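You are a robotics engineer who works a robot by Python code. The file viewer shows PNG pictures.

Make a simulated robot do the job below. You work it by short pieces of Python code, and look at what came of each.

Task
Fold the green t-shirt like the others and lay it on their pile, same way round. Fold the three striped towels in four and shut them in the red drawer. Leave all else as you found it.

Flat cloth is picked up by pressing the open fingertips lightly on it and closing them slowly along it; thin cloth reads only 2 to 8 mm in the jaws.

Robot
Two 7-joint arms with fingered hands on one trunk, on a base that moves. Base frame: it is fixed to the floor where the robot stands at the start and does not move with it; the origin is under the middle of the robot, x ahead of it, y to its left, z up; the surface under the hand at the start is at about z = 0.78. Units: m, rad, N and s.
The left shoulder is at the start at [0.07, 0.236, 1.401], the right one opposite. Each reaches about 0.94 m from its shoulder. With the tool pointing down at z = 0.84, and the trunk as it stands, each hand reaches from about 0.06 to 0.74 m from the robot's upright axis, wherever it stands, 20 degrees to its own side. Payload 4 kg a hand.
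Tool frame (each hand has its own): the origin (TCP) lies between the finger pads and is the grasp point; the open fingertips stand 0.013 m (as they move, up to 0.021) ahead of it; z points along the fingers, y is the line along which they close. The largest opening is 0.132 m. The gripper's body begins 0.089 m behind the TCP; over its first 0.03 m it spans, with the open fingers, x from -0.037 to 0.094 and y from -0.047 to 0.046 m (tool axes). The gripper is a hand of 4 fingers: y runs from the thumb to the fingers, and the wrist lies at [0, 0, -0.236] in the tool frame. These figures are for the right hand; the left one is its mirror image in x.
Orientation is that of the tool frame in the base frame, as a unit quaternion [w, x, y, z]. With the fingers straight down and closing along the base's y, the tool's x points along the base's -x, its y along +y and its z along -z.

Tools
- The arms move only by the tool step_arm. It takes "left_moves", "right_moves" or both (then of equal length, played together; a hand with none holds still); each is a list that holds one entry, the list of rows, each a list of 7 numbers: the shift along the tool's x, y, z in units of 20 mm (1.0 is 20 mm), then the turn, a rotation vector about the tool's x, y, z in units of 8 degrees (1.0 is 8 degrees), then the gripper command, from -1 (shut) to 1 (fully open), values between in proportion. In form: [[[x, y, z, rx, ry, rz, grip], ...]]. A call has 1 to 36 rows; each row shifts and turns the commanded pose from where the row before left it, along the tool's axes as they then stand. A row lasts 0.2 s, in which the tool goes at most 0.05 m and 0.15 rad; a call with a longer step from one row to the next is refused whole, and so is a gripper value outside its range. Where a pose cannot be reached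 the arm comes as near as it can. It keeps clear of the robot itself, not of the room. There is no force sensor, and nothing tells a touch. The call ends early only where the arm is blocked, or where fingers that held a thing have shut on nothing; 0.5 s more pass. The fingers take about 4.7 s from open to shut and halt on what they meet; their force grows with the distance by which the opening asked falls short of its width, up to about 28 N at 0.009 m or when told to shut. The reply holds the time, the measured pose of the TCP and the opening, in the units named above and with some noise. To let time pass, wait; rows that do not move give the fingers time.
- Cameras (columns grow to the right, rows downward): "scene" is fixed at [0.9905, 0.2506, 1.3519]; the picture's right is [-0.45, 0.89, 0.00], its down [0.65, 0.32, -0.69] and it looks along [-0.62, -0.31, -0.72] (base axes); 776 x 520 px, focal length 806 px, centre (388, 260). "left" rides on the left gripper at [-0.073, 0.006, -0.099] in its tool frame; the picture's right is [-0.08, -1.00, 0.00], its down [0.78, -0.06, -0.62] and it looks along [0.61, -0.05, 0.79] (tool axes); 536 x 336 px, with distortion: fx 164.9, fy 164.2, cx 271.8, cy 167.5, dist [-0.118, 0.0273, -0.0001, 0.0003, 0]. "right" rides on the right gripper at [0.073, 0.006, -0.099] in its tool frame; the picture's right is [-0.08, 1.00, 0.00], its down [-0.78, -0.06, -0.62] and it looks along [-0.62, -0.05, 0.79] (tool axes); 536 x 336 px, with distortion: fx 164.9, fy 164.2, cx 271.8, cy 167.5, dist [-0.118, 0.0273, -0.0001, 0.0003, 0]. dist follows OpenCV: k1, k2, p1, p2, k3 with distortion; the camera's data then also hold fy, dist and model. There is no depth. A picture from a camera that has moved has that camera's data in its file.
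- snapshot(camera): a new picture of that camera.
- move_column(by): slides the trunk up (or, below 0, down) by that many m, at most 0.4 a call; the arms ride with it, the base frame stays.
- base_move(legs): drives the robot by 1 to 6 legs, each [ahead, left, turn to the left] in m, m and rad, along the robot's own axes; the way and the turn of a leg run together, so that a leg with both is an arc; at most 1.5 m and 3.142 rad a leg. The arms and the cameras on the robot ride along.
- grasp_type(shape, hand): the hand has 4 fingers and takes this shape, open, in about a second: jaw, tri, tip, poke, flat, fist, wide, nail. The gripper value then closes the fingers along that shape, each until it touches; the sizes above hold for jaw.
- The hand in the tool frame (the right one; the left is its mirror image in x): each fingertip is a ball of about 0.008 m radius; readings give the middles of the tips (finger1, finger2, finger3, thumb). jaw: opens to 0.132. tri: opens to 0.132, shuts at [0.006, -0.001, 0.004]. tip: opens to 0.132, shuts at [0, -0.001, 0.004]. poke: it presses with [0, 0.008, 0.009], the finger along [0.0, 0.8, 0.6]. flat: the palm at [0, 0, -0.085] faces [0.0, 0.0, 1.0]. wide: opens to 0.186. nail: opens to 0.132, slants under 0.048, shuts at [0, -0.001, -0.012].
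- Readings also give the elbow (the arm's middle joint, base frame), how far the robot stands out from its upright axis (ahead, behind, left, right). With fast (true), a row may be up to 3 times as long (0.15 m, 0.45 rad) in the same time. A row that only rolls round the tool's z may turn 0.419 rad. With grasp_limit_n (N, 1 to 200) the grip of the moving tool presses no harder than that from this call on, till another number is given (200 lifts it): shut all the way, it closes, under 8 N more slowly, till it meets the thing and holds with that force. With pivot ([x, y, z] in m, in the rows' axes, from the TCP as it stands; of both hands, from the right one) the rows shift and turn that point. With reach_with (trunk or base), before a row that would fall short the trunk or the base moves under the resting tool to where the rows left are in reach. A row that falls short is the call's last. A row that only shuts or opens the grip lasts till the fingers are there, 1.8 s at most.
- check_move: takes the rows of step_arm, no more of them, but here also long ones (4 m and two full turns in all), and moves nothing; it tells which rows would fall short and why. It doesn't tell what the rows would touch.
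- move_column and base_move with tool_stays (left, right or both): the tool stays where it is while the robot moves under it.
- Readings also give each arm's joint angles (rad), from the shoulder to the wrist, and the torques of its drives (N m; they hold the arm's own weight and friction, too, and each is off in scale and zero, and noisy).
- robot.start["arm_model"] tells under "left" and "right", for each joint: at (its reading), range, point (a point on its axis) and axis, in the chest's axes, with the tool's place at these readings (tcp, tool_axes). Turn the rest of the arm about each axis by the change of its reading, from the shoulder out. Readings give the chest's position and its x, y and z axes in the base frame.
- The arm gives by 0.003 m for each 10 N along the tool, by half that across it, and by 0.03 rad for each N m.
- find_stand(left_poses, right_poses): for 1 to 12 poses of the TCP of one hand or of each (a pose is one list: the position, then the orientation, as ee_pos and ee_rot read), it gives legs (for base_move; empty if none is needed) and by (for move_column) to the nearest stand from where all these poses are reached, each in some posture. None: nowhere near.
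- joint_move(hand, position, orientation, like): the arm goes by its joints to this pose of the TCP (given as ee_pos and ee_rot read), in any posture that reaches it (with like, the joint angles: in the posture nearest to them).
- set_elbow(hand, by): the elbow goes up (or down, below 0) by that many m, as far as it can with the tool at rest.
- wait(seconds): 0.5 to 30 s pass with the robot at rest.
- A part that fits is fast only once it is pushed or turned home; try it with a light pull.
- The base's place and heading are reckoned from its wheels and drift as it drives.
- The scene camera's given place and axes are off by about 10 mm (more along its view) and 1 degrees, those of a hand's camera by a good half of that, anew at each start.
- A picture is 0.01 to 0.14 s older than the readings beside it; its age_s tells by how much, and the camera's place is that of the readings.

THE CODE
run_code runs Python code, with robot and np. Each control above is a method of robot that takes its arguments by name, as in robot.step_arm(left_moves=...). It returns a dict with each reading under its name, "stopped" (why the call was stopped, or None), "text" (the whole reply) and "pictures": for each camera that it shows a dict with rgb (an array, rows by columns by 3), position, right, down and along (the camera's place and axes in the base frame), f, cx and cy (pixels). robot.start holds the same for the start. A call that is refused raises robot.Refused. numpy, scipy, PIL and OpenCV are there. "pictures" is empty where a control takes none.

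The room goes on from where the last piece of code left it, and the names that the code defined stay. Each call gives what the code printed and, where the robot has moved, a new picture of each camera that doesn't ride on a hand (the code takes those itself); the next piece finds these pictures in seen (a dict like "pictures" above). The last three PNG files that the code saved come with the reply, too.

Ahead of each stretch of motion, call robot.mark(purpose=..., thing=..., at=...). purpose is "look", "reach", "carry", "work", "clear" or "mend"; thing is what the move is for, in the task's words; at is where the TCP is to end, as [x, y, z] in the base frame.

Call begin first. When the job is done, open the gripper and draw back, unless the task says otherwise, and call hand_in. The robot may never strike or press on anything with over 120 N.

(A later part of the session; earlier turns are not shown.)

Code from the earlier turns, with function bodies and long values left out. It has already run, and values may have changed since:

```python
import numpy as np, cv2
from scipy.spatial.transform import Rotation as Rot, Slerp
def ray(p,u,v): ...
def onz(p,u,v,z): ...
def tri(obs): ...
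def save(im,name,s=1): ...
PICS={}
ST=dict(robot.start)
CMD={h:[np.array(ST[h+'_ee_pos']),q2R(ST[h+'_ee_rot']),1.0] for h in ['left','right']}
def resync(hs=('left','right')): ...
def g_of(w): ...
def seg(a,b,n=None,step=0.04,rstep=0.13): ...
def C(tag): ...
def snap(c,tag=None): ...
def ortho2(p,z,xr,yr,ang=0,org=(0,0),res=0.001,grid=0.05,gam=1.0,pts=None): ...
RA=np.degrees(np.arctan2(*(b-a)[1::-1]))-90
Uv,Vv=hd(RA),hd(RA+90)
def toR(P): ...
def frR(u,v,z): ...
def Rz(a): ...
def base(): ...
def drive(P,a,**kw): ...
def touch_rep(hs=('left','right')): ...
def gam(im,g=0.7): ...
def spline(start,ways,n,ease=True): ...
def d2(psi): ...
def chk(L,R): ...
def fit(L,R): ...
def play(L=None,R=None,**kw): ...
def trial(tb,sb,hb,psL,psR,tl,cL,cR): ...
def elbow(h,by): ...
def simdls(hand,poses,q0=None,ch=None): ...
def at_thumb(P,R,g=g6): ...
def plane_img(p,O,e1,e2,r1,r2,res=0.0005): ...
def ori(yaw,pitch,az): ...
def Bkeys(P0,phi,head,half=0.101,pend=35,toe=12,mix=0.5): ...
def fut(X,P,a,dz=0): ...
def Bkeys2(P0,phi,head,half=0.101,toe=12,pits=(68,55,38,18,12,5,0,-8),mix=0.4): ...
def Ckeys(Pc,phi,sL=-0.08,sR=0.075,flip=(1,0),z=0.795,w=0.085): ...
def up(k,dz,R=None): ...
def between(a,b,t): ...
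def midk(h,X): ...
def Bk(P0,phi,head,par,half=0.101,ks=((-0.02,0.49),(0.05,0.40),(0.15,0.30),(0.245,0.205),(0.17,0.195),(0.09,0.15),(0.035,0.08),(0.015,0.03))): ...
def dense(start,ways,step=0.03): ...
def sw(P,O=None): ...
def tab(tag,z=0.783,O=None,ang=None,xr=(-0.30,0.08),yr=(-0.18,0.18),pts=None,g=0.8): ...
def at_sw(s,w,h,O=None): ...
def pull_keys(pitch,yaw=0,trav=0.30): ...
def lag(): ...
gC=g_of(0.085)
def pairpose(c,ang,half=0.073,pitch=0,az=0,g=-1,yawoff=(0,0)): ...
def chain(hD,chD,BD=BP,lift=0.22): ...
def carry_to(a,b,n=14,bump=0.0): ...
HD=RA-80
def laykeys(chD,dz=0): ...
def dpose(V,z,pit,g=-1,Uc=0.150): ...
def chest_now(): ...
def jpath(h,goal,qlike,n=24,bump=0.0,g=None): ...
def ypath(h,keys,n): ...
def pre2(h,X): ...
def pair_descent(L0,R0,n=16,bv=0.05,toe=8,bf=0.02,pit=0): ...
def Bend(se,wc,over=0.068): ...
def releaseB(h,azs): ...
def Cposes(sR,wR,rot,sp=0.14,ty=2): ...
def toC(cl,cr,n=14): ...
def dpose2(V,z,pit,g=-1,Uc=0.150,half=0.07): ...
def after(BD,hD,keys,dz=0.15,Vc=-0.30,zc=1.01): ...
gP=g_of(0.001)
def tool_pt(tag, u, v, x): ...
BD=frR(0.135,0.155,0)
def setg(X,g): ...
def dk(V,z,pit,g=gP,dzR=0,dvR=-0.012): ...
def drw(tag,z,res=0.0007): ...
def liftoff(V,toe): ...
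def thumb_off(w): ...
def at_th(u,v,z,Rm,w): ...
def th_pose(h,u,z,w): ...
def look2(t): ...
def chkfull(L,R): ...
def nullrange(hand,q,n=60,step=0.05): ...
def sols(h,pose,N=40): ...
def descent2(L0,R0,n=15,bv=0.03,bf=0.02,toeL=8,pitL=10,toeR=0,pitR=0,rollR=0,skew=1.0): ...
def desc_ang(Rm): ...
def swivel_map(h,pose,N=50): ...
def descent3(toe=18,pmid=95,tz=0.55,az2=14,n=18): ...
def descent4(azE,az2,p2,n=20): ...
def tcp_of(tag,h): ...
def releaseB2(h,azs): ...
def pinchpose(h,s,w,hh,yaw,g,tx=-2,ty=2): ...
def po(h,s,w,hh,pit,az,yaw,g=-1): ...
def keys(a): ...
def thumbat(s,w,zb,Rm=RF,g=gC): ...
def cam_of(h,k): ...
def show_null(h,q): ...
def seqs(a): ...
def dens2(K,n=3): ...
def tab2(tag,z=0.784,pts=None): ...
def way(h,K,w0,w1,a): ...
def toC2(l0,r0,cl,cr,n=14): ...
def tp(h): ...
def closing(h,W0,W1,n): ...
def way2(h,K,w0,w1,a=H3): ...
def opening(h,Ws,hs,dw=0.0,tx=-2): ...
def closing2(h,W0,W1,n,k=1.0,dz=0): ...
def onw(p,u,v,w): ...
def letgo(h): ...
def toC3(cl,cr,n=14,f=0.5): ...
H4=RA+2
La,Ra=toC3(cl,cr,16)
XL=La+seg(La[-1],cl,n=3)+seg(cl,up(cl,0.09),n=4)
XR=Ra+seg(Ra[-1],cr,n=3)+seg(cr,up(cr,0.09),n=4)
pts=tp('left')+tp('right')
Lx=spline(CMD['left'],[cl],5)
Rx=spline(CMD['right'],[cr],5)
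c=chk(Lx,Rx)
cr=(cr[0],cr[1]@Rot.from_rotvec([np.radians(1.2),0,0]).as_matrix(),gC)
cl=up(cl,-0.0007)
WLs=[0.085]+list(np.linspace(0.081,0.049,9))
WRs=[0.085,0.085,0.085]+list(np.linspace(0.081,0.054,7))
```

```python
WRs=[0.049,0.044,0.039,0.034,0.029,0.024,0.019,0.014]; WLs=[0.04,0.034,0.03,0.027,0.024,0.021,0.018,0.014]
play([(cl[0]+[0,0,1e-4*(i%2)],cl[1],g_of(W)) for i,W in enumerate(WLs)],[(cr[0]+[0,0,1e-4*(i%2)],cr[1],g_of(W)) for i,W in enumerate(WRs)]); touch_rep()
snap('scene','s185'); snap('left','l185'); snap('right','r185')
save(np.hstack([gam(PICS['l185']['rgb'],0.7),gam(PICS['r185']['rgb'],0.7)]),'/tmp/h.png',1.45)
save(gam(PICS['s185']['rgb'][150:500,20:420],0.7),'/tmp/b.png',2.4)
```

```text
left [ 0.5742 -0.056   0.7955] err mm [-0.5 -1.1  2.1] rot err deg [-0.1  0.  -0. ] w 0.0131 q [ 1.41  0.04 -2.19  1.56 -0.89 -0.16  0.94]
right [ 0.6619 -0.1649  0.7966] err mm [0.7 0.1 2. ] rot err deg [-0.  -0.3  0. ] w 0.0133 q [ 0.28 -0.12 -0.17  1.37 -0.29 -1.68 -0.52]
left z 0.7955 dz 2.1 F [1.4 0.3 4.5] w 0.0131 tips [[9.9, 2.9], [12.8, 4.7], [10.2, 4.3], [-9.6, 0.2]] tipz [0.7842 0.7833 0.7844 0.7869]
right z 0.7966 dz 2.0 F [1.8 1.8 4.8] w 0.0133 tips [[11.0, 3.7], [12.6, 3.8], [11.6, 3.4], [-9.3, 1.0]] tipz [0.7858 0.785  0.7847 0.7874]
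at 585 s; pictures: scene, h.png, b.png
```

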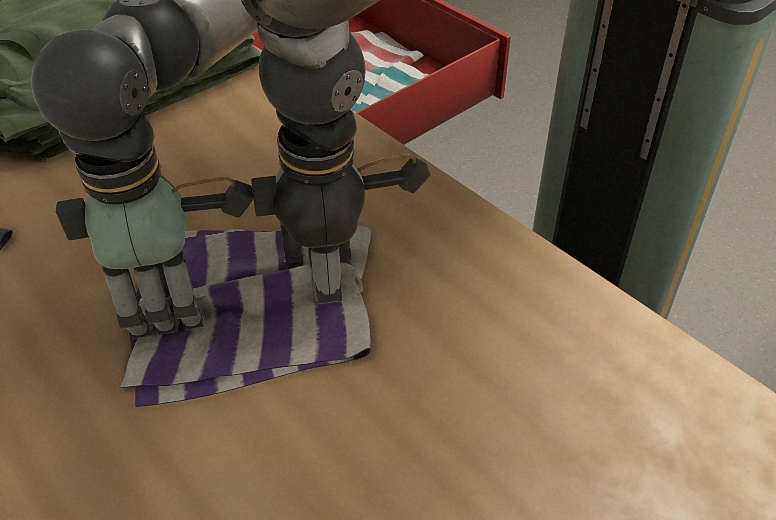

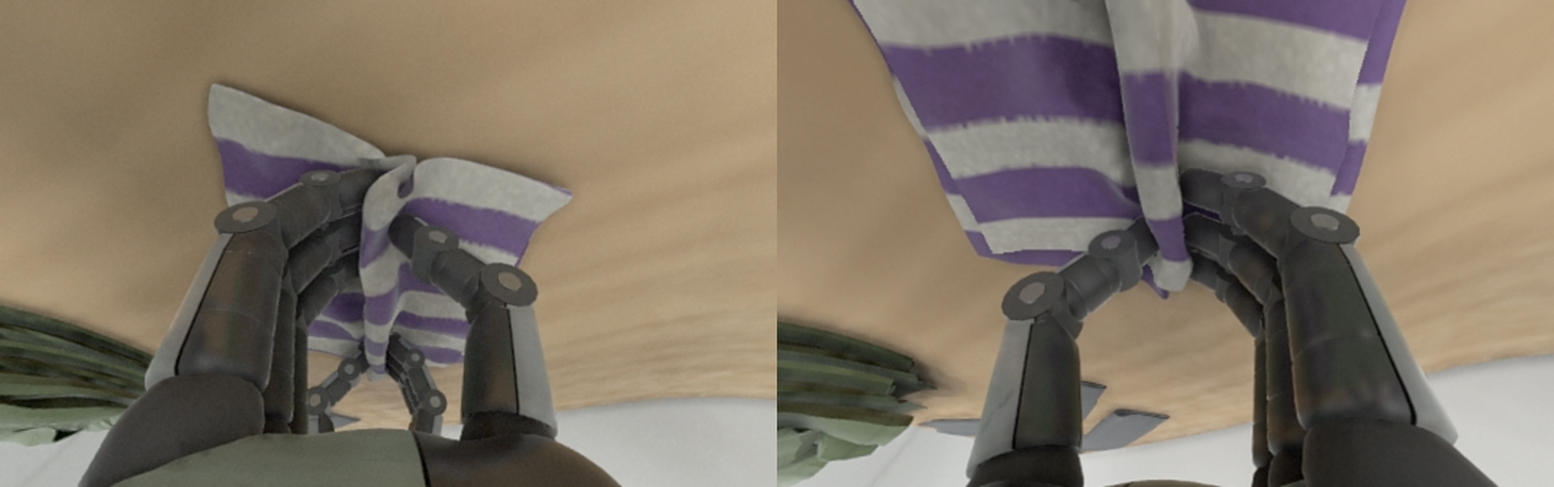

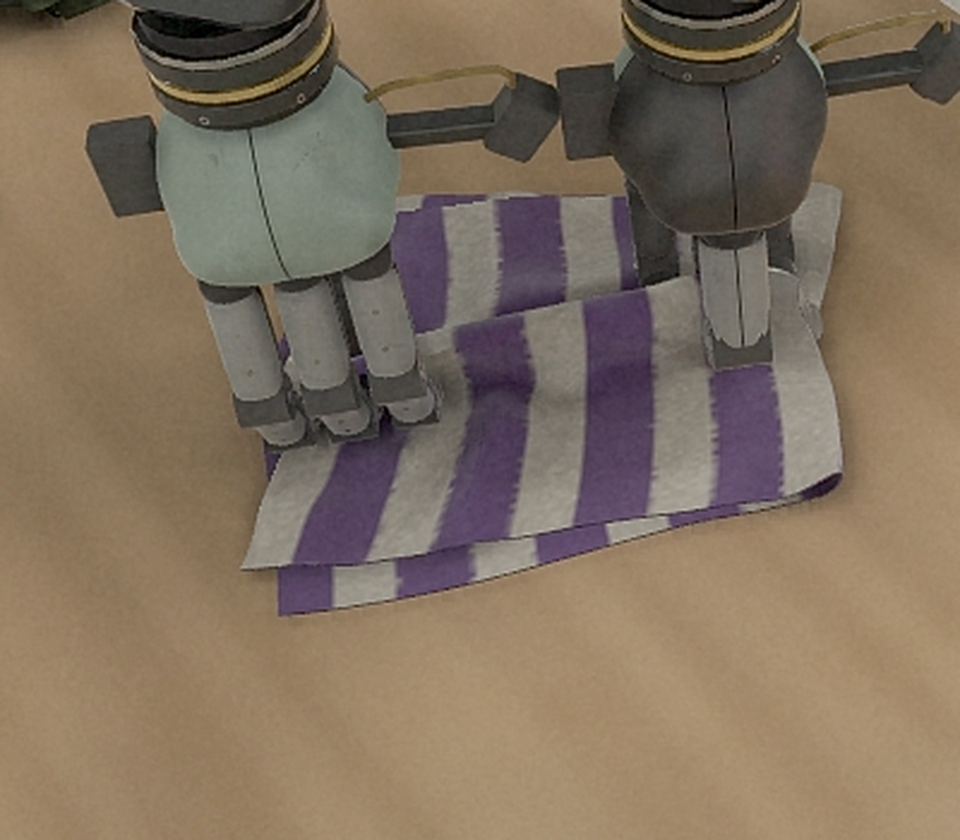

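```python
sp=np.linalg.norm(cl[0]-cr[0]); print(sp)
l1=(cl[0]+[0,0,0.10],cl[1],gP); r1=(cr[0]+[0,0,0.10],cr[1],gP)
def carry_from(l0,r0,a,b,n=16):
    sv={h:list(CMD[h]) for h in CMD}; CMD['left']=list(l0); CMD['right']=list(r0)
    X=carry_to(a,b,n=n); CMD['left'],CMD['right']=sv['left'],sv['right']; return setg(X[0],gP),setg(X[1],gP)
for dzc in (0,0.1):
  for pit in (0,12,22,30):
    for Vc in (-0.33,-0.30):
        a,b=dpose2(Vc,1.01-dzc,pit,half=sp/2); A=fut([a],BD,HD)[0]; B=fut([b],BD,HD)[0]
        l1_=up(l1,-dzc*0.9); r1_=up(r1,-dzc*0.9)
        XL,XR=carry_from(l1_,r1_,A,B); XL=seg(cl,l1_,n=3)+XL; XR=seg(cr,r1_,n=3)+XR
        print(dzc,pit,Vc,[(x,y[:90]) for x,y in chk(*fit(XL,XR))], np.round(simdls('left',XL)[-1],2), np.round(simdls('right',XR)[-1],2))
```

```text
0.14000514276268566
0 0 -0.33 [('right', 'row 7, 8, 9, 10, 11, 12, 13, 14, 15, 16 (row 7: joint 6 at its end (1 is at the shoulder);')] [ 1.93  0.11 -2.15  1.71 -0.96  0.3  -0.18] [ 0.28 -0.06 -0.23  2.08  0.05 -2.01  0.4 ]
0 0 -0.3 [('right', 'row 7, 8, 9, 10, 11, 12, 13, 14, 15, 16, 19 (row 7: joint 6 at its end (1 is at the should')] [ 1.93  0.15 -2.12  1.82 -0.97  0.24 -0.12] [ 0.22 -0.05 -0.26  2.17  0.05 -2.01  0.43]
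0 12 -0.33 [('right', 'row 8, 9, 10, 11, 12, 13, 15 (row 8: joint 6 at its end (1 is at the shoulder); short by 0')] [ 1.95  0.15 -2.14  1.89 -0.93 -0.   -0.07] [ 0.17  0.04 -0.33  2.2   0.03 -2.01  0.5 ]
0 12 -0.3 [('right', 'row 7, 8, 9, 10, 11, 12, 13, 14, 16 (row 7: joint 6 at its end (1 is at the shoulder); sho')] [ 1.95  0.17 -2.12  2.   -0.95 -0.05  0.  ] [ 0.11  0.06 -0.37  2.28  0.02 -2.01  0.55]
0 22 -0.33 [('right', 'row 10 (row 10: joint 6 at its end (1 is at the shoulder); short by 0.004 m and 0.017 rad;')] [ 1.95  0.15 -2.16  2.02 -0.92 -0.25  0.03] [ 0.09  0.14 -0.39  2.29 -0.07 -1.99  0.67]
0 22 -0.3 [('right', 'row 10, 12 (row 10: joint 6 at its end (1 is at the shoulder); short by 0.015 m and 0.087 ')] [ 1.95  0.16 -2.14  2.12 -0.96 -0.3   0.11] [ 0.04  0.16 -0.43  2.36 -0.09 -2.01  0.74]
0 30 -0.33 [] [ 1.95  0.12 -2.19  2.1  -0.93 -0.46  0.12] [ 0.07  0.28 -0.48  2.34 -0.14 -1.86  0.87]
0 30 -0.3 [] [ 1.95  0.11 -2.17  2.19 -0.98 -0.5   0.22] [ 0.02  0.3  -0.51  2.41 -0.21 -1.89  0.97]
0.1 0 -0.33 [('right', 'row 16, 18 (row 16: joint 6 at its end (1 is at the shoulder); short by 0.006 m and 0.07 r')] [ 1.78  0.01 -2.32  1.6  -0.79  0.2  -0.18] [ 0.12 -0.01 -0.26  1.93  0.11 -2.01  0.35]
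0.1 0 -0.3 [('right', 'row 15, 16, 18 (row 15: joint 6 at its end (1 is at the shoulder); short by 0.009 m and 0.')] [ 1.79  0.05 -2.3   1.71 -0.8   0.13 -0.13] [ 0.04 -0.   -0.28  2.01  0.09 -2.01  0.4 ]
0.1 12 -0.33 [] [ 1.8   0.04 -2.33  1.78 -0.75 -0.11 -0.09] [ 0.03  0.11 -0.38  2.06  0.11 -1.85  0.48]
0.1 12 -0.3 [] [ 1.8   0.06 -2.31  1.87 -0.77 -0.18 -0.04] [-0.03  0.15 -0.41  2.14  0.09 -1.86  0.55]
0.1 22 -0.33 [] [ 1.8   0.03 -2.36  1.89 -0.72 -0.38 -0.01] [ 0.01  0.3  -0.54  2.13  0.13 -1.69  0.67]
0.1 22 -0.3 [] [ 1.8   0.03 -2.35  1.98 -0.76 -0.44  0.06] [-0.03  0.36 -0.59  2.21  0.1  -1.69  0.78]
0.1 30 -0.33 [] [ 1.79 -0.01 -2.41  1.95 -0.71 -0.58  0.07] [ 0.11  0.53 -0.79  2.17  0.2  -1.57  0.91]
0.1 30 -0.3 [] [ 1.79 -0.02 -2.4   2.03 -0.77 -0.65  0.15] [ 0.13  0.61 -0.89  2.24  0.14 -1.59  1.08]
at 585 s; pictures: scene
```

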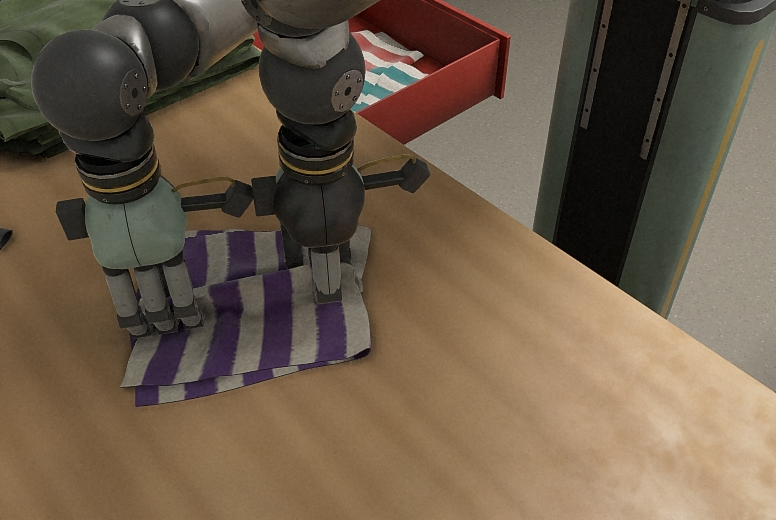

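```python
a,b=dpose2(-0.33,1.01,30,half=sp/2); A=fut([a],BD,HD)[0]; B=fut([b],BD,HD)[0]
XL,XR=carry_from(l1,r1,A,B,16)
sl=(cl[0],cl[1],gP); sr=(cr[0],cr[1],gP)
UL=seg(sl,l1,n=6); UR=seg(sr,r1,n=6)
c=chk(*fit([sl]+UL+XL,[sr]+UR+XR)); print(c); assert not c
robot.mark(purpose='work',thing='purple striped towel',at=[float(v) for v in r1[0]])
play([sl]+UL,[sr]+UR)
snap('scene','s186'); snap('left','l186'); snap('right','r186')
save(np.hstack([gam(PICS['l186']['rgb'],0.7),gam(PICS['r186']['rgb'],0.7)]),'/tmp/h.png',1.45)
save(gam(PICS['s186']['rgb'][100:450,20:420],0.7),'/tmp/b.png',2.4)
```

```text
[]
left [ 0.5742 -0.0561  0.8933] err mm [-0.5 -1.2  0. ] rot err deg [-0.  -0.1 -0. ] w 0.0069 q [ 1.59  0.11 -2.07  1.77 -1.03 -0.1   1.06]
right [ 0.6602 -0.1646  0.8945] err mm [-1.   0.4  0. ] rot err deg [ 0.   0.  -0.2] w 0.0039 q [ 0.31 -0.14 -0.2   1.6  -0.11 -1.95 -0.66]
at 587 s; pictures: scene, h.png, b.png
```

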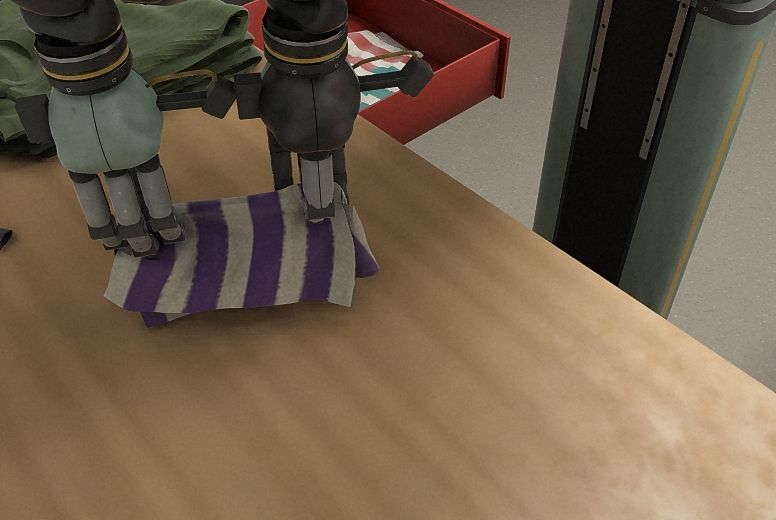

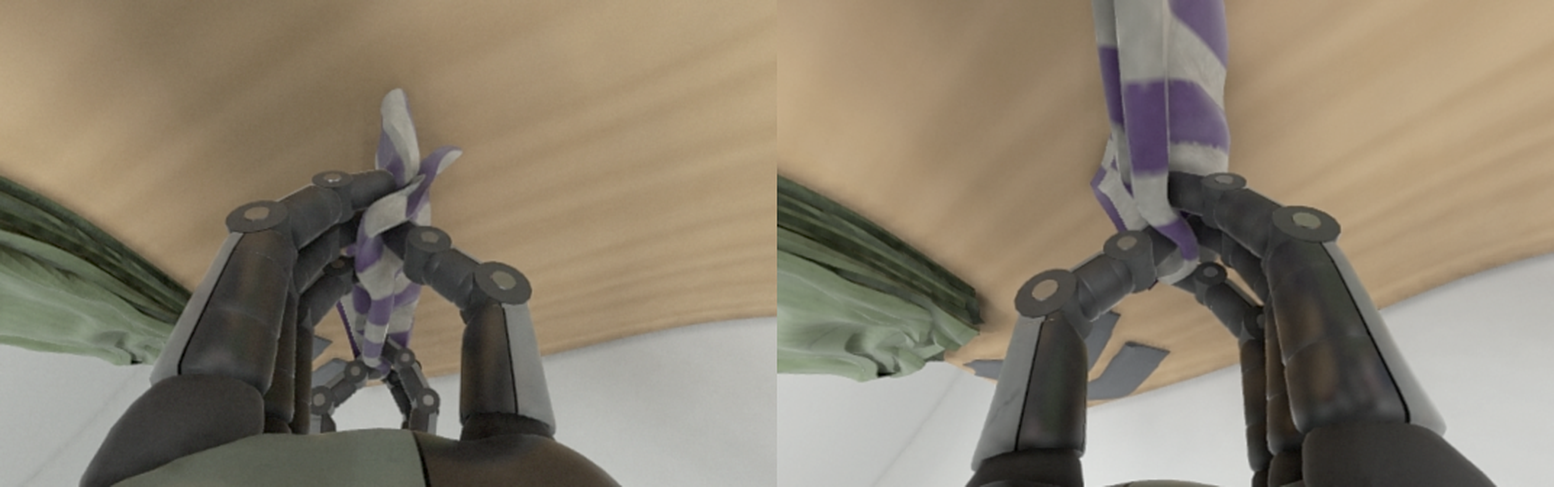

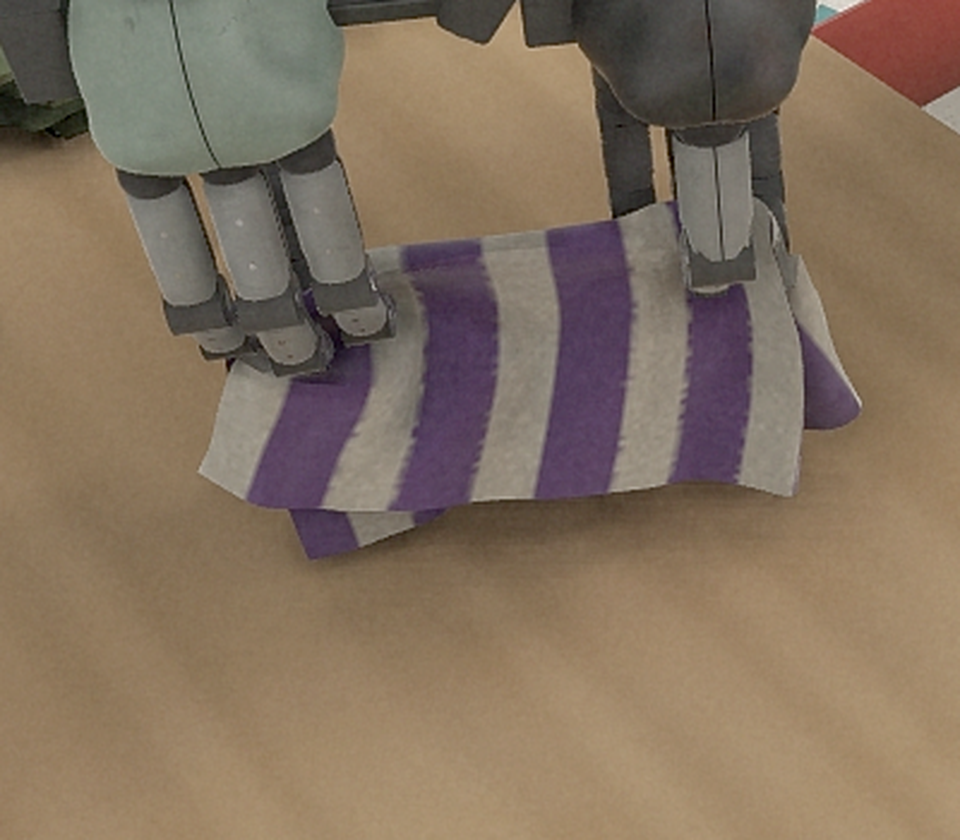

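```python
tgt=dpose2(-0.33,1.01,30,half=sp/2)[1][0]
robot.mark(purpose='carry',thing='purple striped towel',at=[float(v) for v in tgt])
play(XL,XR)
print(ST['left_elbow'],ST['right_elbow'],ST['stands out'])
snap('scene','s187'); snap('left','l187'); snap('right','r187')
assert min(ST['left_grip_width'],ST['right_grip_width'])>0.001
drive(BD,HD); resync(); CMD['left'][2]=gP; CMD['right'][2]=gP
print(toR(CMD['left'][0]),toR(CMD['right'][0]))
snap('scene','s188'); snap('left','l188'); snap('right','r188')
save(np.vstack([np.hstack([gam(PICS['l187']['rgb'],0.7),gam(PICS['r187']['rgb'],0.7)]),np.hstack([gam(PICS['l188']['rgb'],0.7),gam(PICS['r188']['rgb'],0.7)])]),'/tmp/h.png',1.4)
save(np.hstack([drw('s188',0.685),drw('l188',0.685),drw('r188',0.685)]),'/tmp/a.png',0.9)
```

```text
left [ 0.6453 -0.0637  1.0096] err mm [-2.2 -1.4 -0.4] rot err deg [-0.  0. -0.] w 0.0064 q [ 1.95  0.11 -2.18  2.11 -0.95 -0.47  0.15]
right [ 0.5767 -0.1845  1.0104] err mm [-0.4 -1.2  0.4] rot err deg [0.2 0.  0.2] w 0.0035 q [ 0.12  0.37 -0.59  2.36  0.06 -1.86  0.81]
[0.64, 0.203, 1.4649] [0.1959, -0.274, 1.0282] [0.52, 0.29, 0.33, 0.42]
base [0.133 0.153 0.   ] -100.73 wanted [0.135 0.155 0.   ] -100.87
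left [ 0.0882 -0.3873  1.0097] err mm [ 2.5  2.3 -0.3] rot err deg [-0.  -0.1  0.1] w 0.0049 q [ 1.95  0.11 -2.18  2.11 -0.95 -0.47  0.15]
right [-0.0407 -0.3366  1.0104] err mm [3.4 0.5 0.4] rot err deg [ 0.1 -0.4  0.4] w 0.0034 q [ 0.12  0.37 -0.59  2.36  0.06 -1.86  0.81]
[ 0.22 -0.33  1.01] [ 0.082 -0.329  1.01 ]
at 596 s; pictures: scene, h.png, a.png
```

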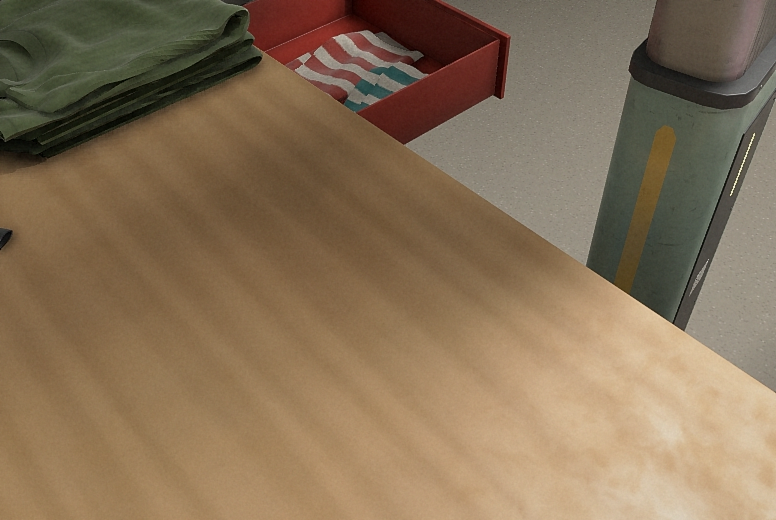

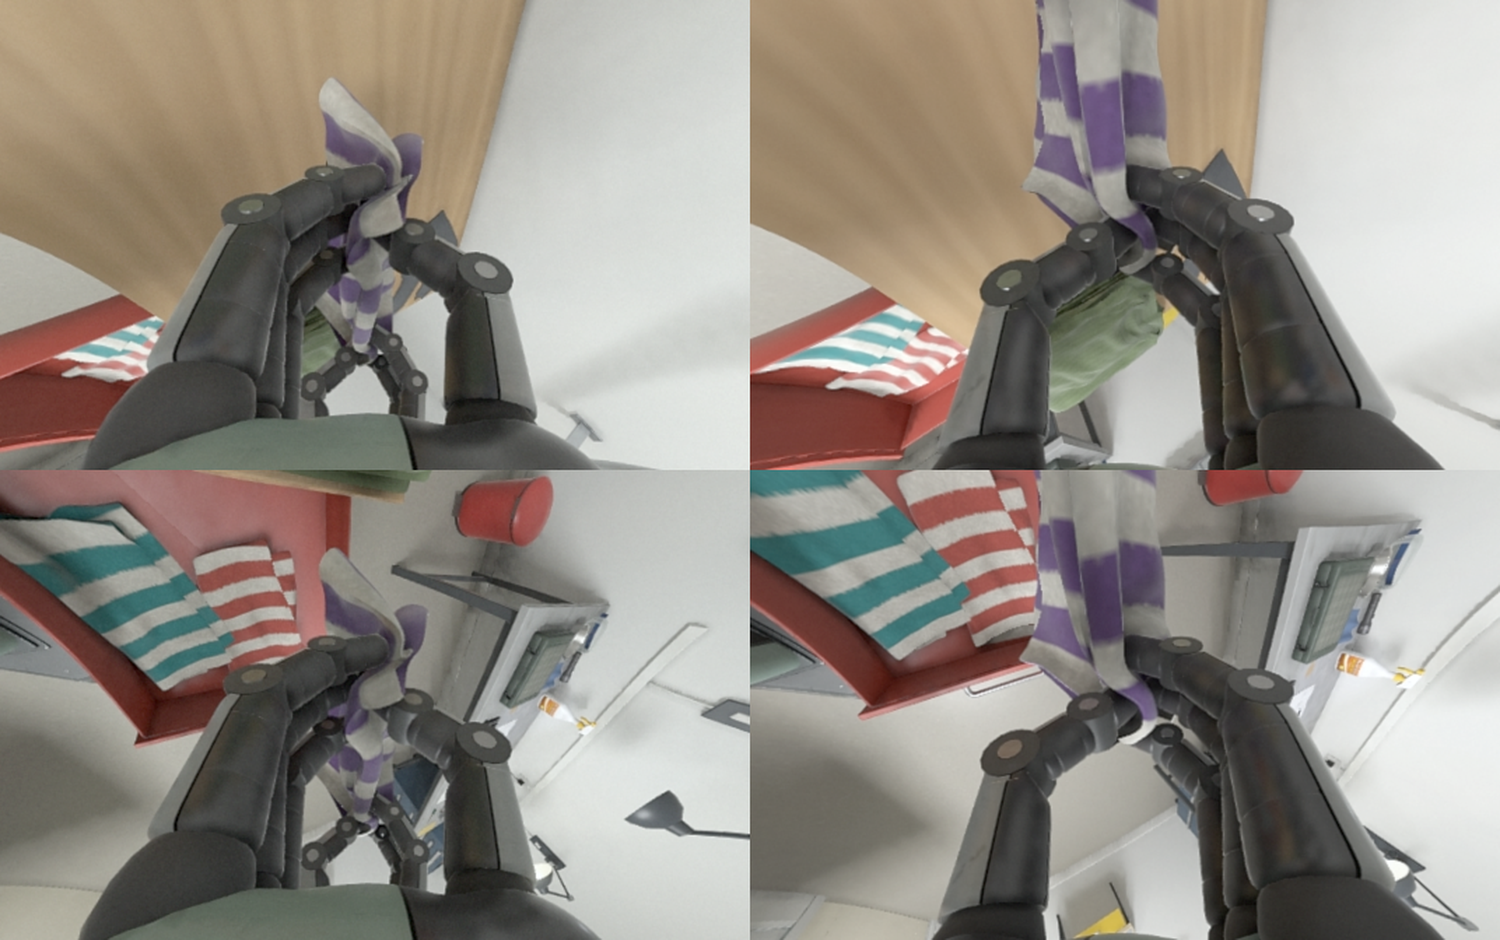

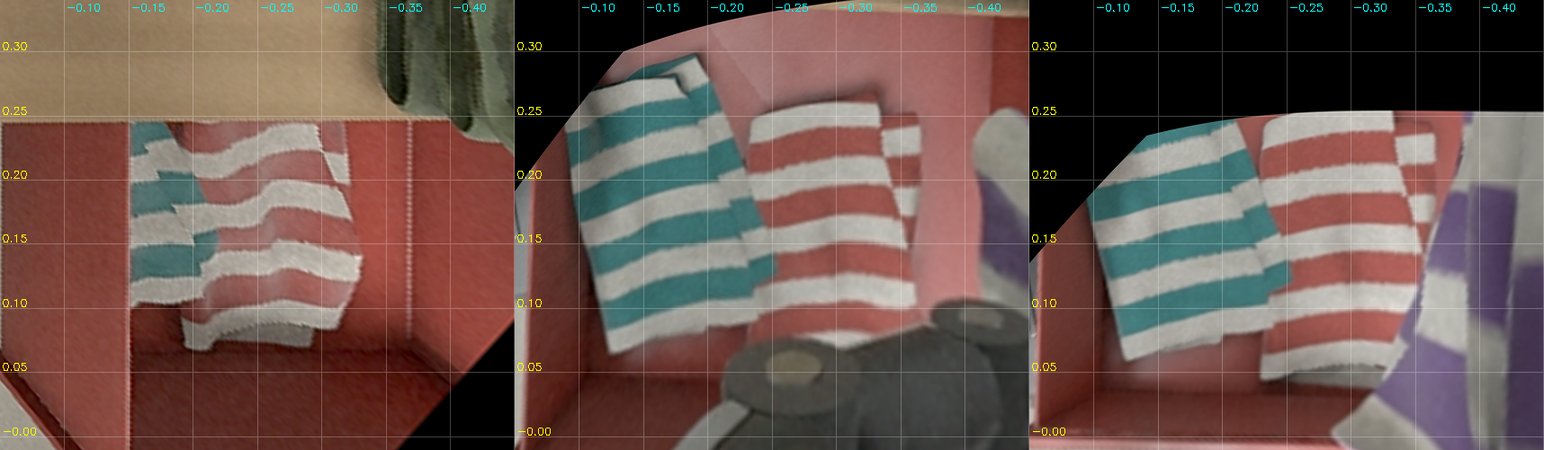

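```python
ch=(np.array(ST['chest position']),Rz(base()[1]))
def dk2(V,z,pit,g=gP,dzR=0,dvR=0,Uc=0.152):
    a,b=dpose2(V,z,pit,g,Uc=Uc,half=sp/2); return a,(b[0]+[0,0,dzR]+dvR*Vv,b[1],g)
K1=[(-0.36,0.90,20),(-0.385,0.80,12)]; K2=[(-0.385,0.783,12),(-0.365,0.765,16),(-0.34,0.742,23),(-0.312,0.712,30)]
L1=spline(CMD['left'],[dk2(*k)[0] for k in K1],10); R1=spline(CMD['right'],[dk2(*k)[1] for k in K1],10)
L2=spline(L1[-1],[dk2(*k)[0] for k in K2],12); R2=spline(R1[-1],[dk2(*k)[1] for k in K2],12)
print(chk(L1+L2,R1+R2)); print(np.round(simdls('left',L1+L2)[[9,-1]],2),np.round(simdls('right',R1+R2)[[9,-1]],2))
print(toR(cam_of('left',L2[-1])),toR(cam_of('right',R2[-1])))
# red top height from scene x left
for z in (0.665,0.68,0.695):
    pass
save(np.vstack([np.hstack([drw(t,z,0.0009) for t in('s188','l188','r188')]) for z in (0.665,0.69)]),'/tmp/a.png',1.15)
```

```text
[]
[[ 1.49 -0.03 -2.37  1.32 -0.68 -0.08 -0.33]
 [ 1.27 -0.04 -2.55  1.47 -0.41 -0.71 -0.3 ]] [[ 0.07  0.05 -0.29  1.67  0.08 -1.52  0.42]
 [-0.09  0.32 -0.78  1.64  0.5  -0.99  0.58]]
[ 0.299 -0.261  0.792] [ 0.153 -0.268  0.803]
at 596 s; pictures: scene, a.png
```

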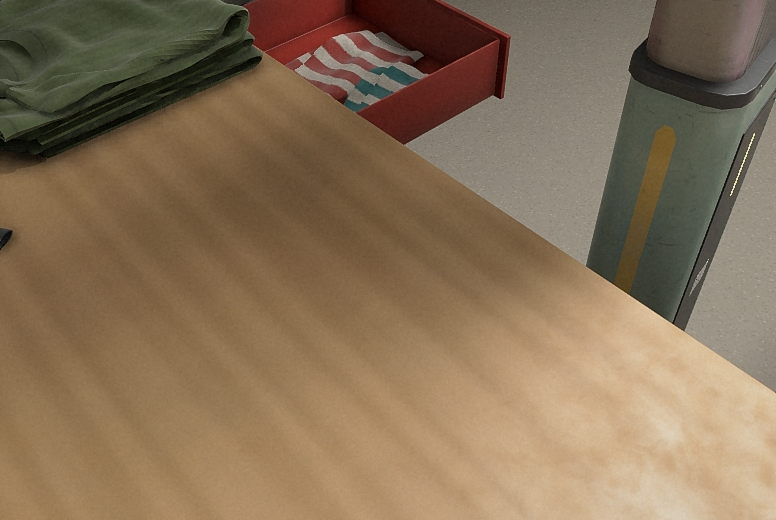

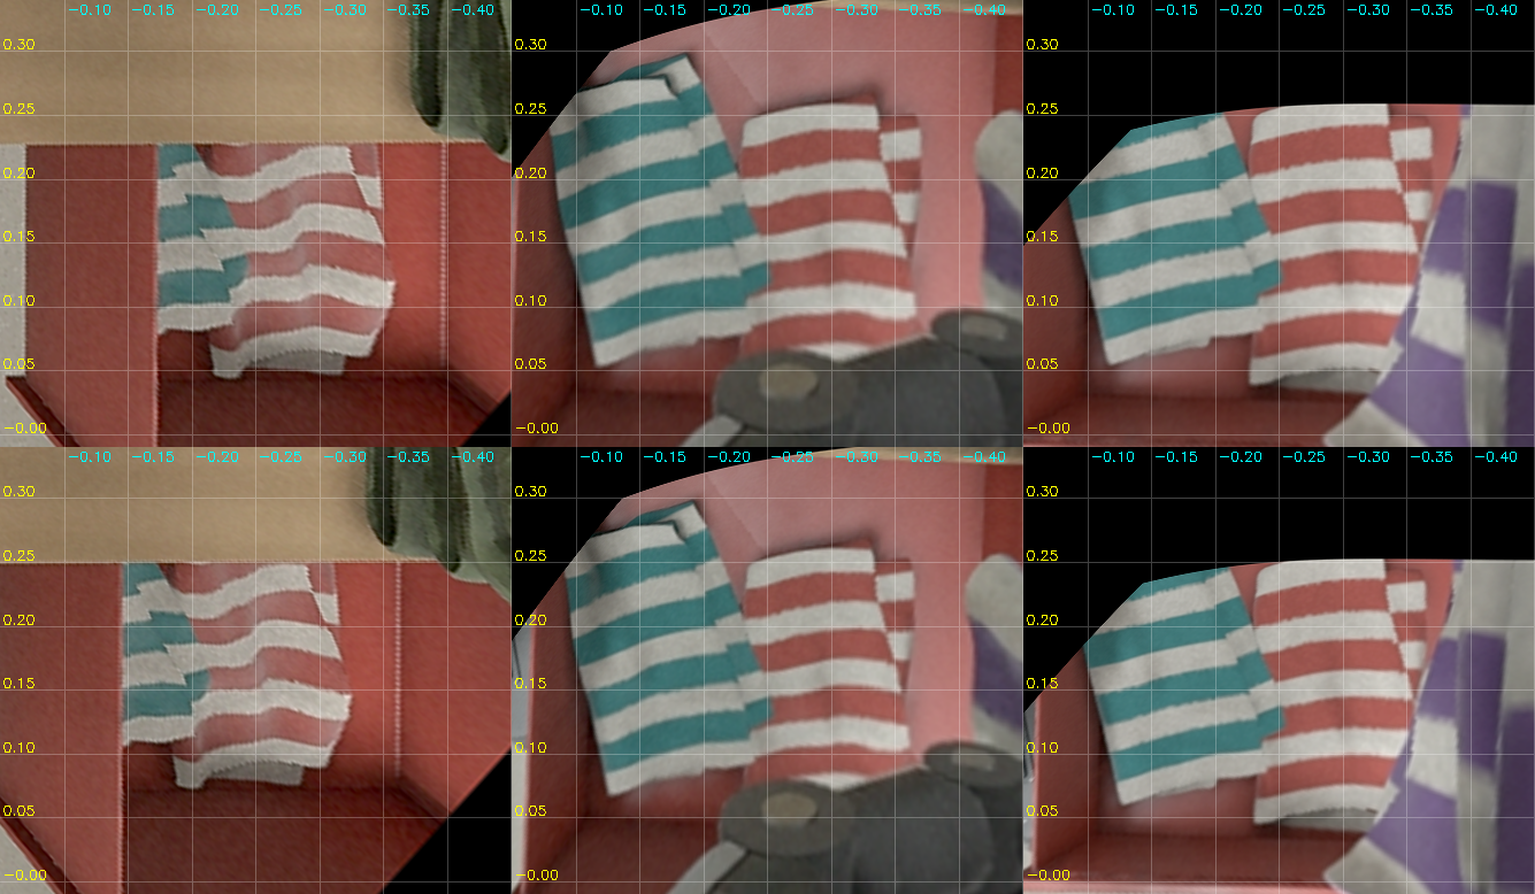

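```python
def dk2(V,z,pit,g=gP,dzR=0,dvR=0,Uc=0.150):
    a,b=dpose2(V,z,pit,g,Uc=Uc,half=sp/2); return a,(b[0]+[0,0,dzR]+dvR*Vv,b[1],g)
K1=[(-0.355,0.90,20),(-0.378,0.795,11)]
L1=spline(CMD['left'],[dk2(*k)[0] for k in K1],11); R1=spline(CMD['right'],[dk2(*k)[1] for k in K1],11)
c=chk(L1,R1); print(c); assert not c
robot.mark(purpose='carry',thing='purple striped towel',at=[float(v) for v in dk2(-0.312,0.705,30)[1][0]])
play(L1,R1)
snap('scene','s189'); snap('left','l189'); snap('right','r189')
save(np.hstack([gam(PICS['l189']['rgb'],0.7),gam(PICS['r189']['rgb'],0.7)]),'/tmp/h.png',1.45)
save(gam(PICS['s189']['rgb'][0:160,220:540],0.7),'/tmp/b.png',4)
```

```text
[]
left [ 0.0679 -0.4317  0.7953] err mm [-0.7  0.7  0.3] rot err deg [-0.   0.1 -0.1] w 0.0042 q [ 1.39  0.05 -2.16  1.32 -0.83 -0.19 -0.47]
right [-0.0587 -0.381   0.7961] err mm [ 2.3 -1.4  1.1] rot err deg [-0.3 -0.1  0. ] w 0.0029 q [ 0.05  0.05 -0.27  1.69  0.02 -1.53  0.46]
at 600 s; pictures: scene, h.png, b.png
```

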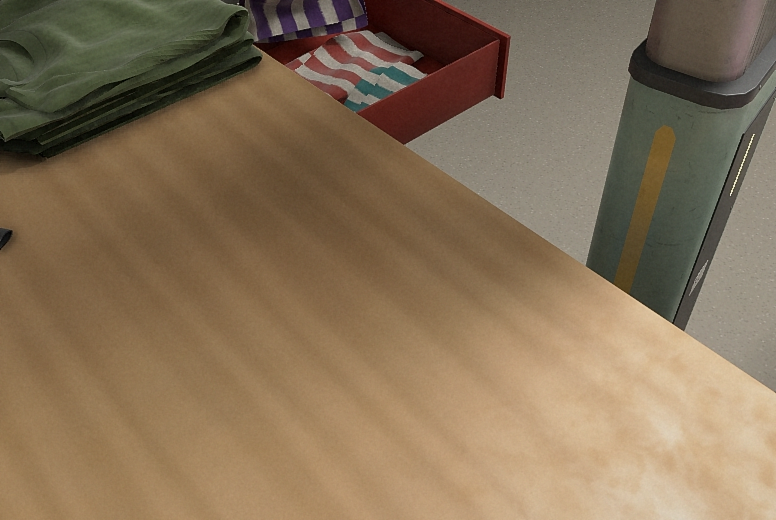

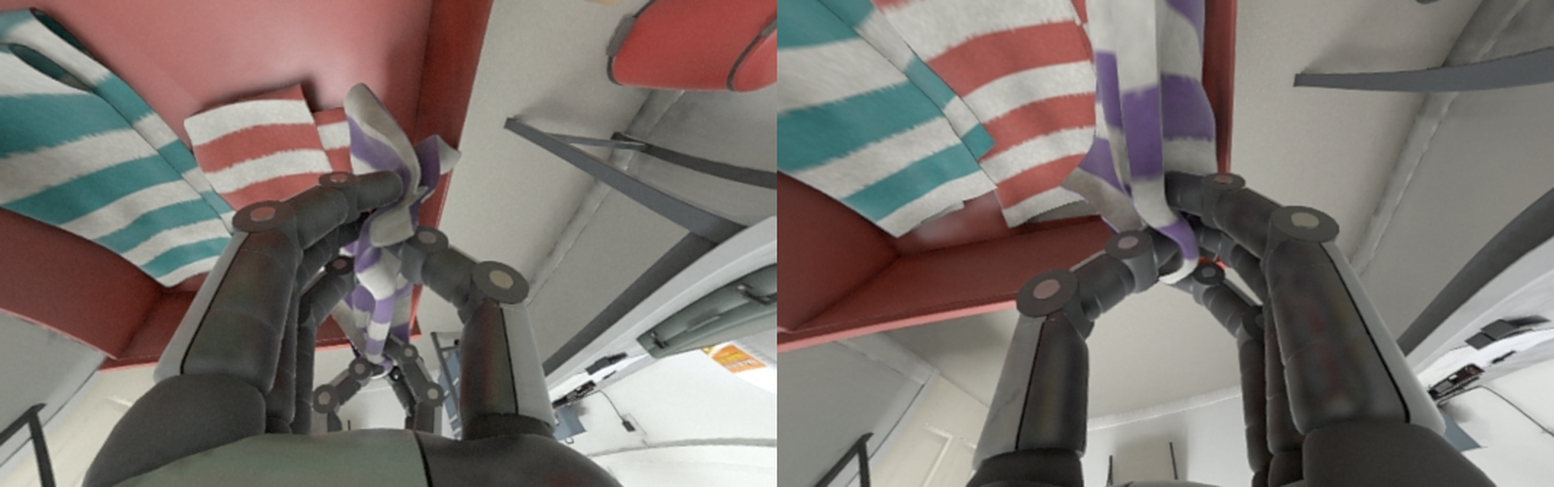

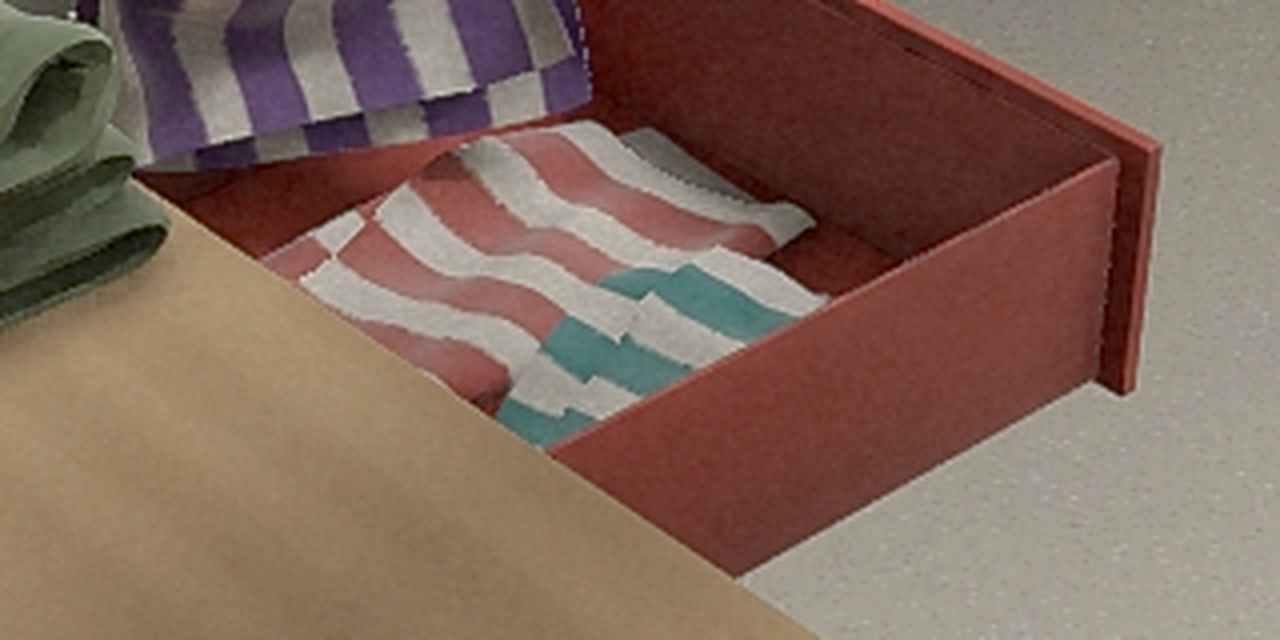

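```python
def onV(p,u,v,V):
    d=ray(p,u,v); o=np.array(p['position']); return toR(o+d*(V-o@Vv)/(d@Vv))
p=C('s189')
for nm,(u,v) in {'inner mid':(320,36),'inner hem':(367.5,25.5),'outer mid':(320,26.5),'outer fold':(256,41),'red hump':(343,34)}.items():
    print(nm,[onV(p,u,v,V) for V in(-0.34,-0.36,-0.38)])
print('flare',toR(tri([(C('r189'),1062/1.45-536,186/1.45),(C('l189'),338/1.45,305/1.45)])[0]))
print(toR(CMD['left'][0]),toR(CMD['right'][0]))
for z in(0.72,0.74,0.76): print(z,toR(onz(C('l189'),460/1.45,155/1.45,z)),toR(onz(C('l189'),360/1.45,88/1.45,z-0.04)))
```

```text
inner mid [array([ 0.157, -0.34 ,  0.689]), array([ 0.142, -0.36 ,  0.675]), array([ 0.128, -0.38 ,  0.661])]
inner hem [array([ 0.058, -0.34 ,  0.67 ]), array([ 0.041, -0.36 ,  0.655]), array([ 0.024, -0.38 ,  0.64 ])]
outer mid [array([ 0.156, -0.34 ,  0.705]), array([ 0.141, -0.36 ,  0.691]), array([ 0.126, -0.38 ,  0.677])]
outer fold [array([ 0.275, -0.34 ,  0.727]), array([ 0.263, -0.36 ,  0.714]), array([ 0.251, -0.38 ,  0.7  ])]
red hump [array([ 0.111, -0.34 ,  0.675]), array([ 0.095, -0.36 ,  0.66 ]), array([ 0.079, -0.38 ,  0.645])]
flare [ 0.104 -0.335  0.762]
[ 0.218 -0.38   0.795] [ 0.078 -0.376  0.795]
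0.72 [ 0.229 -0.45   0.72 ] [ 0.268 -0.376  0.68 ]
0.74 [ 0.236 -0.44   0.74 ] [ 0.27  -0.375  0.7  ]
0.76 [ 0.244 -0.429  0.76 ] [ 0.273 -0.373  0.72 ]
at 600 s; pictures: none, as the robot has not moved
```

```python
K2=[(-0.362,0.776,14,0.006),(-0.337,0.752,20,0.008),(-0.31,0.724,27,0.004),(-0.294,0.709,30,0.0)]
L2=spline(CMD['left'],[dk2(V,z,p_,dzR=d)[0] for V,z,p_,d in K2],13); R2=spline(CMD['right'],[dk2(V,z,p_,dzR=d)[1] for V,z,p_,d in K2],13)
c=chk(L2,R2); print(c); assert not c
T0={h:np.array(ST[h+'_joint torques']) for h in('left','right')}
play(L2,R2)
snap('scene','s190'); snap('left','l190'); snap('right','r190')
save(np.hstack([gam(PICS['l190']['rgb'],0.7),gam(PICS['r190']['rgb'],0.7)]),'/tmp/h.png',1.45)
save(gam(PICS['s190']['rgb'][0:160,220:540],0.7),'/tmp/b.png',4)
```

```text
[]
left [ 0.0993 -0.3539  0.7096] err mm [-1.1  0.7  0.6] rot err deg [ 0.4 -0.2 -0.2] w 0.004 q [ 1.08  0.19 -2.22  1.52 -0.4  -0.86 -0.71]
right [-0.0271 -0.3028  0.7102] err mm [ 2.2 -1.   1.2] rot err deg [-0.2  0.   0. ] w 0.0027 q [-0.09  0.37 -0.86  1.67  0.56 -0.99  0.62]
at 603 s; pictures: scene, h.png, b.png
```

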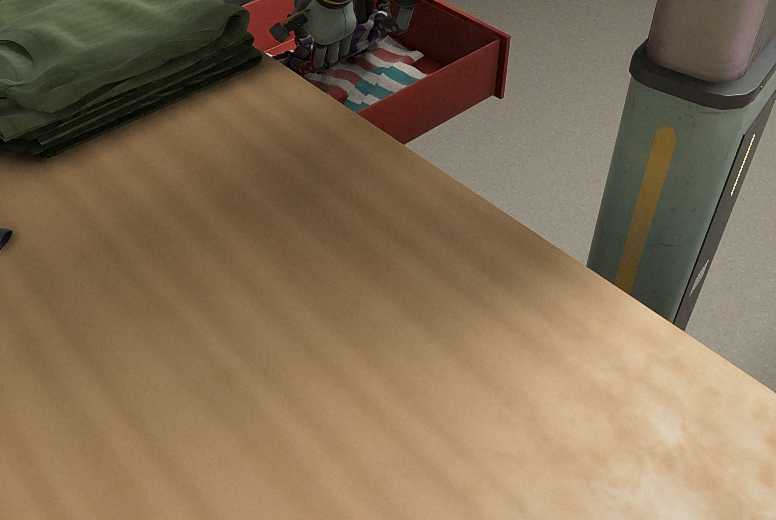

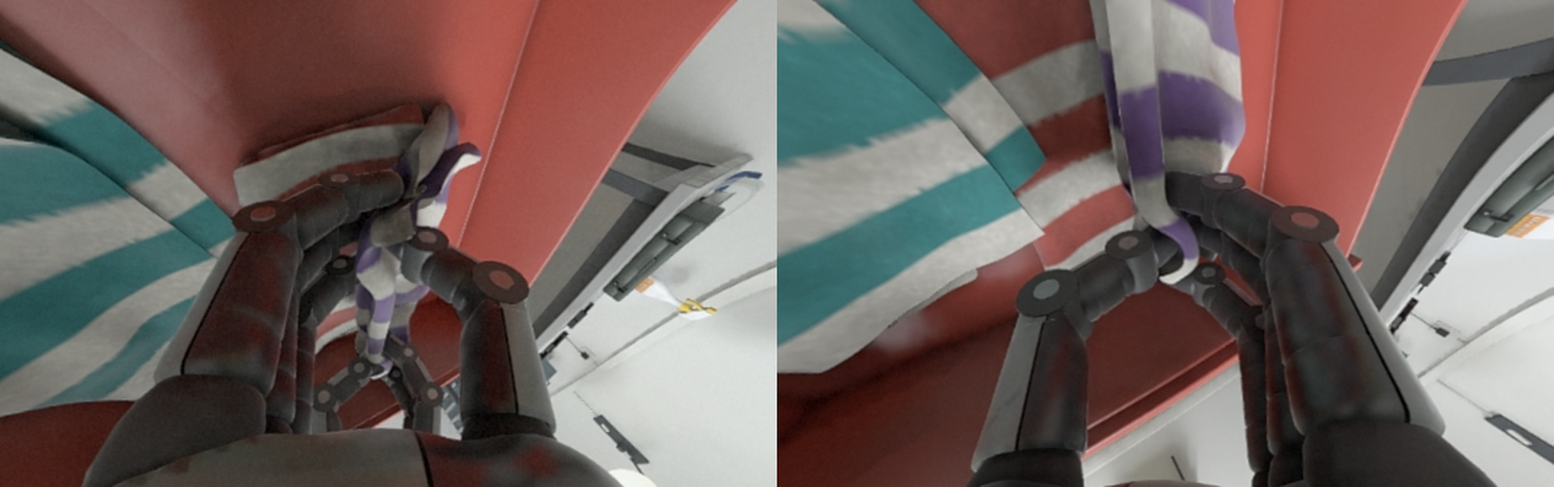

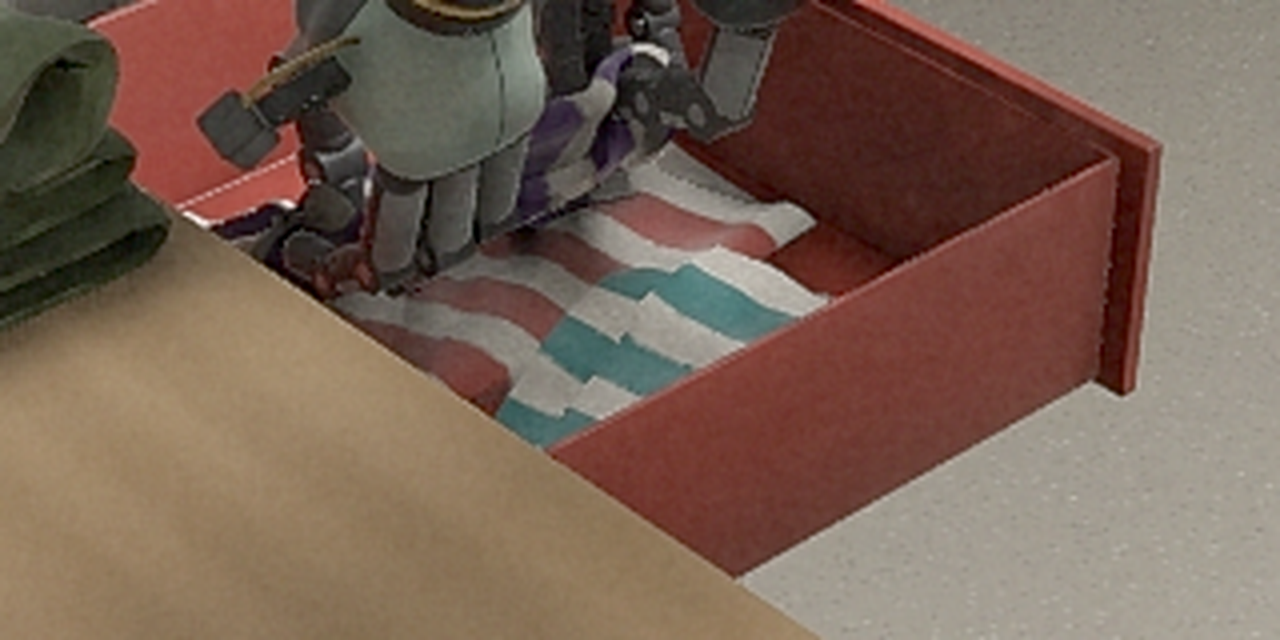

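```python
snap('scene','s191'); snap('scene','s192'); snap('scene','s193')
av=np.mean([PICS[t]['rgb'].astype(float) for t in('s190','s191','s192','s193')],0).astype(np.uint8)
save(gam(av[0:100,255:435],0.55),'/tmp/b.png',8)
a=gam(PICS['l190']['rgb'][50:270,200:380],0.6); b=gam(PICS['r190']['rgb'][0:220,180:360],0.6)
save(np.hstack([a,b]),'/tmp/h.png',4.2)
save(np.hstack([ortho2(C(t),0.672,(0.0,0.32),(-0.44,-0.2),ang=RA,res=0.0005,gam=0.6) for t in('l190','r190')]),'/tmp/a.png',1.3)
```

```text
at 603 s; pictures: b.png, h.png, a.png
```

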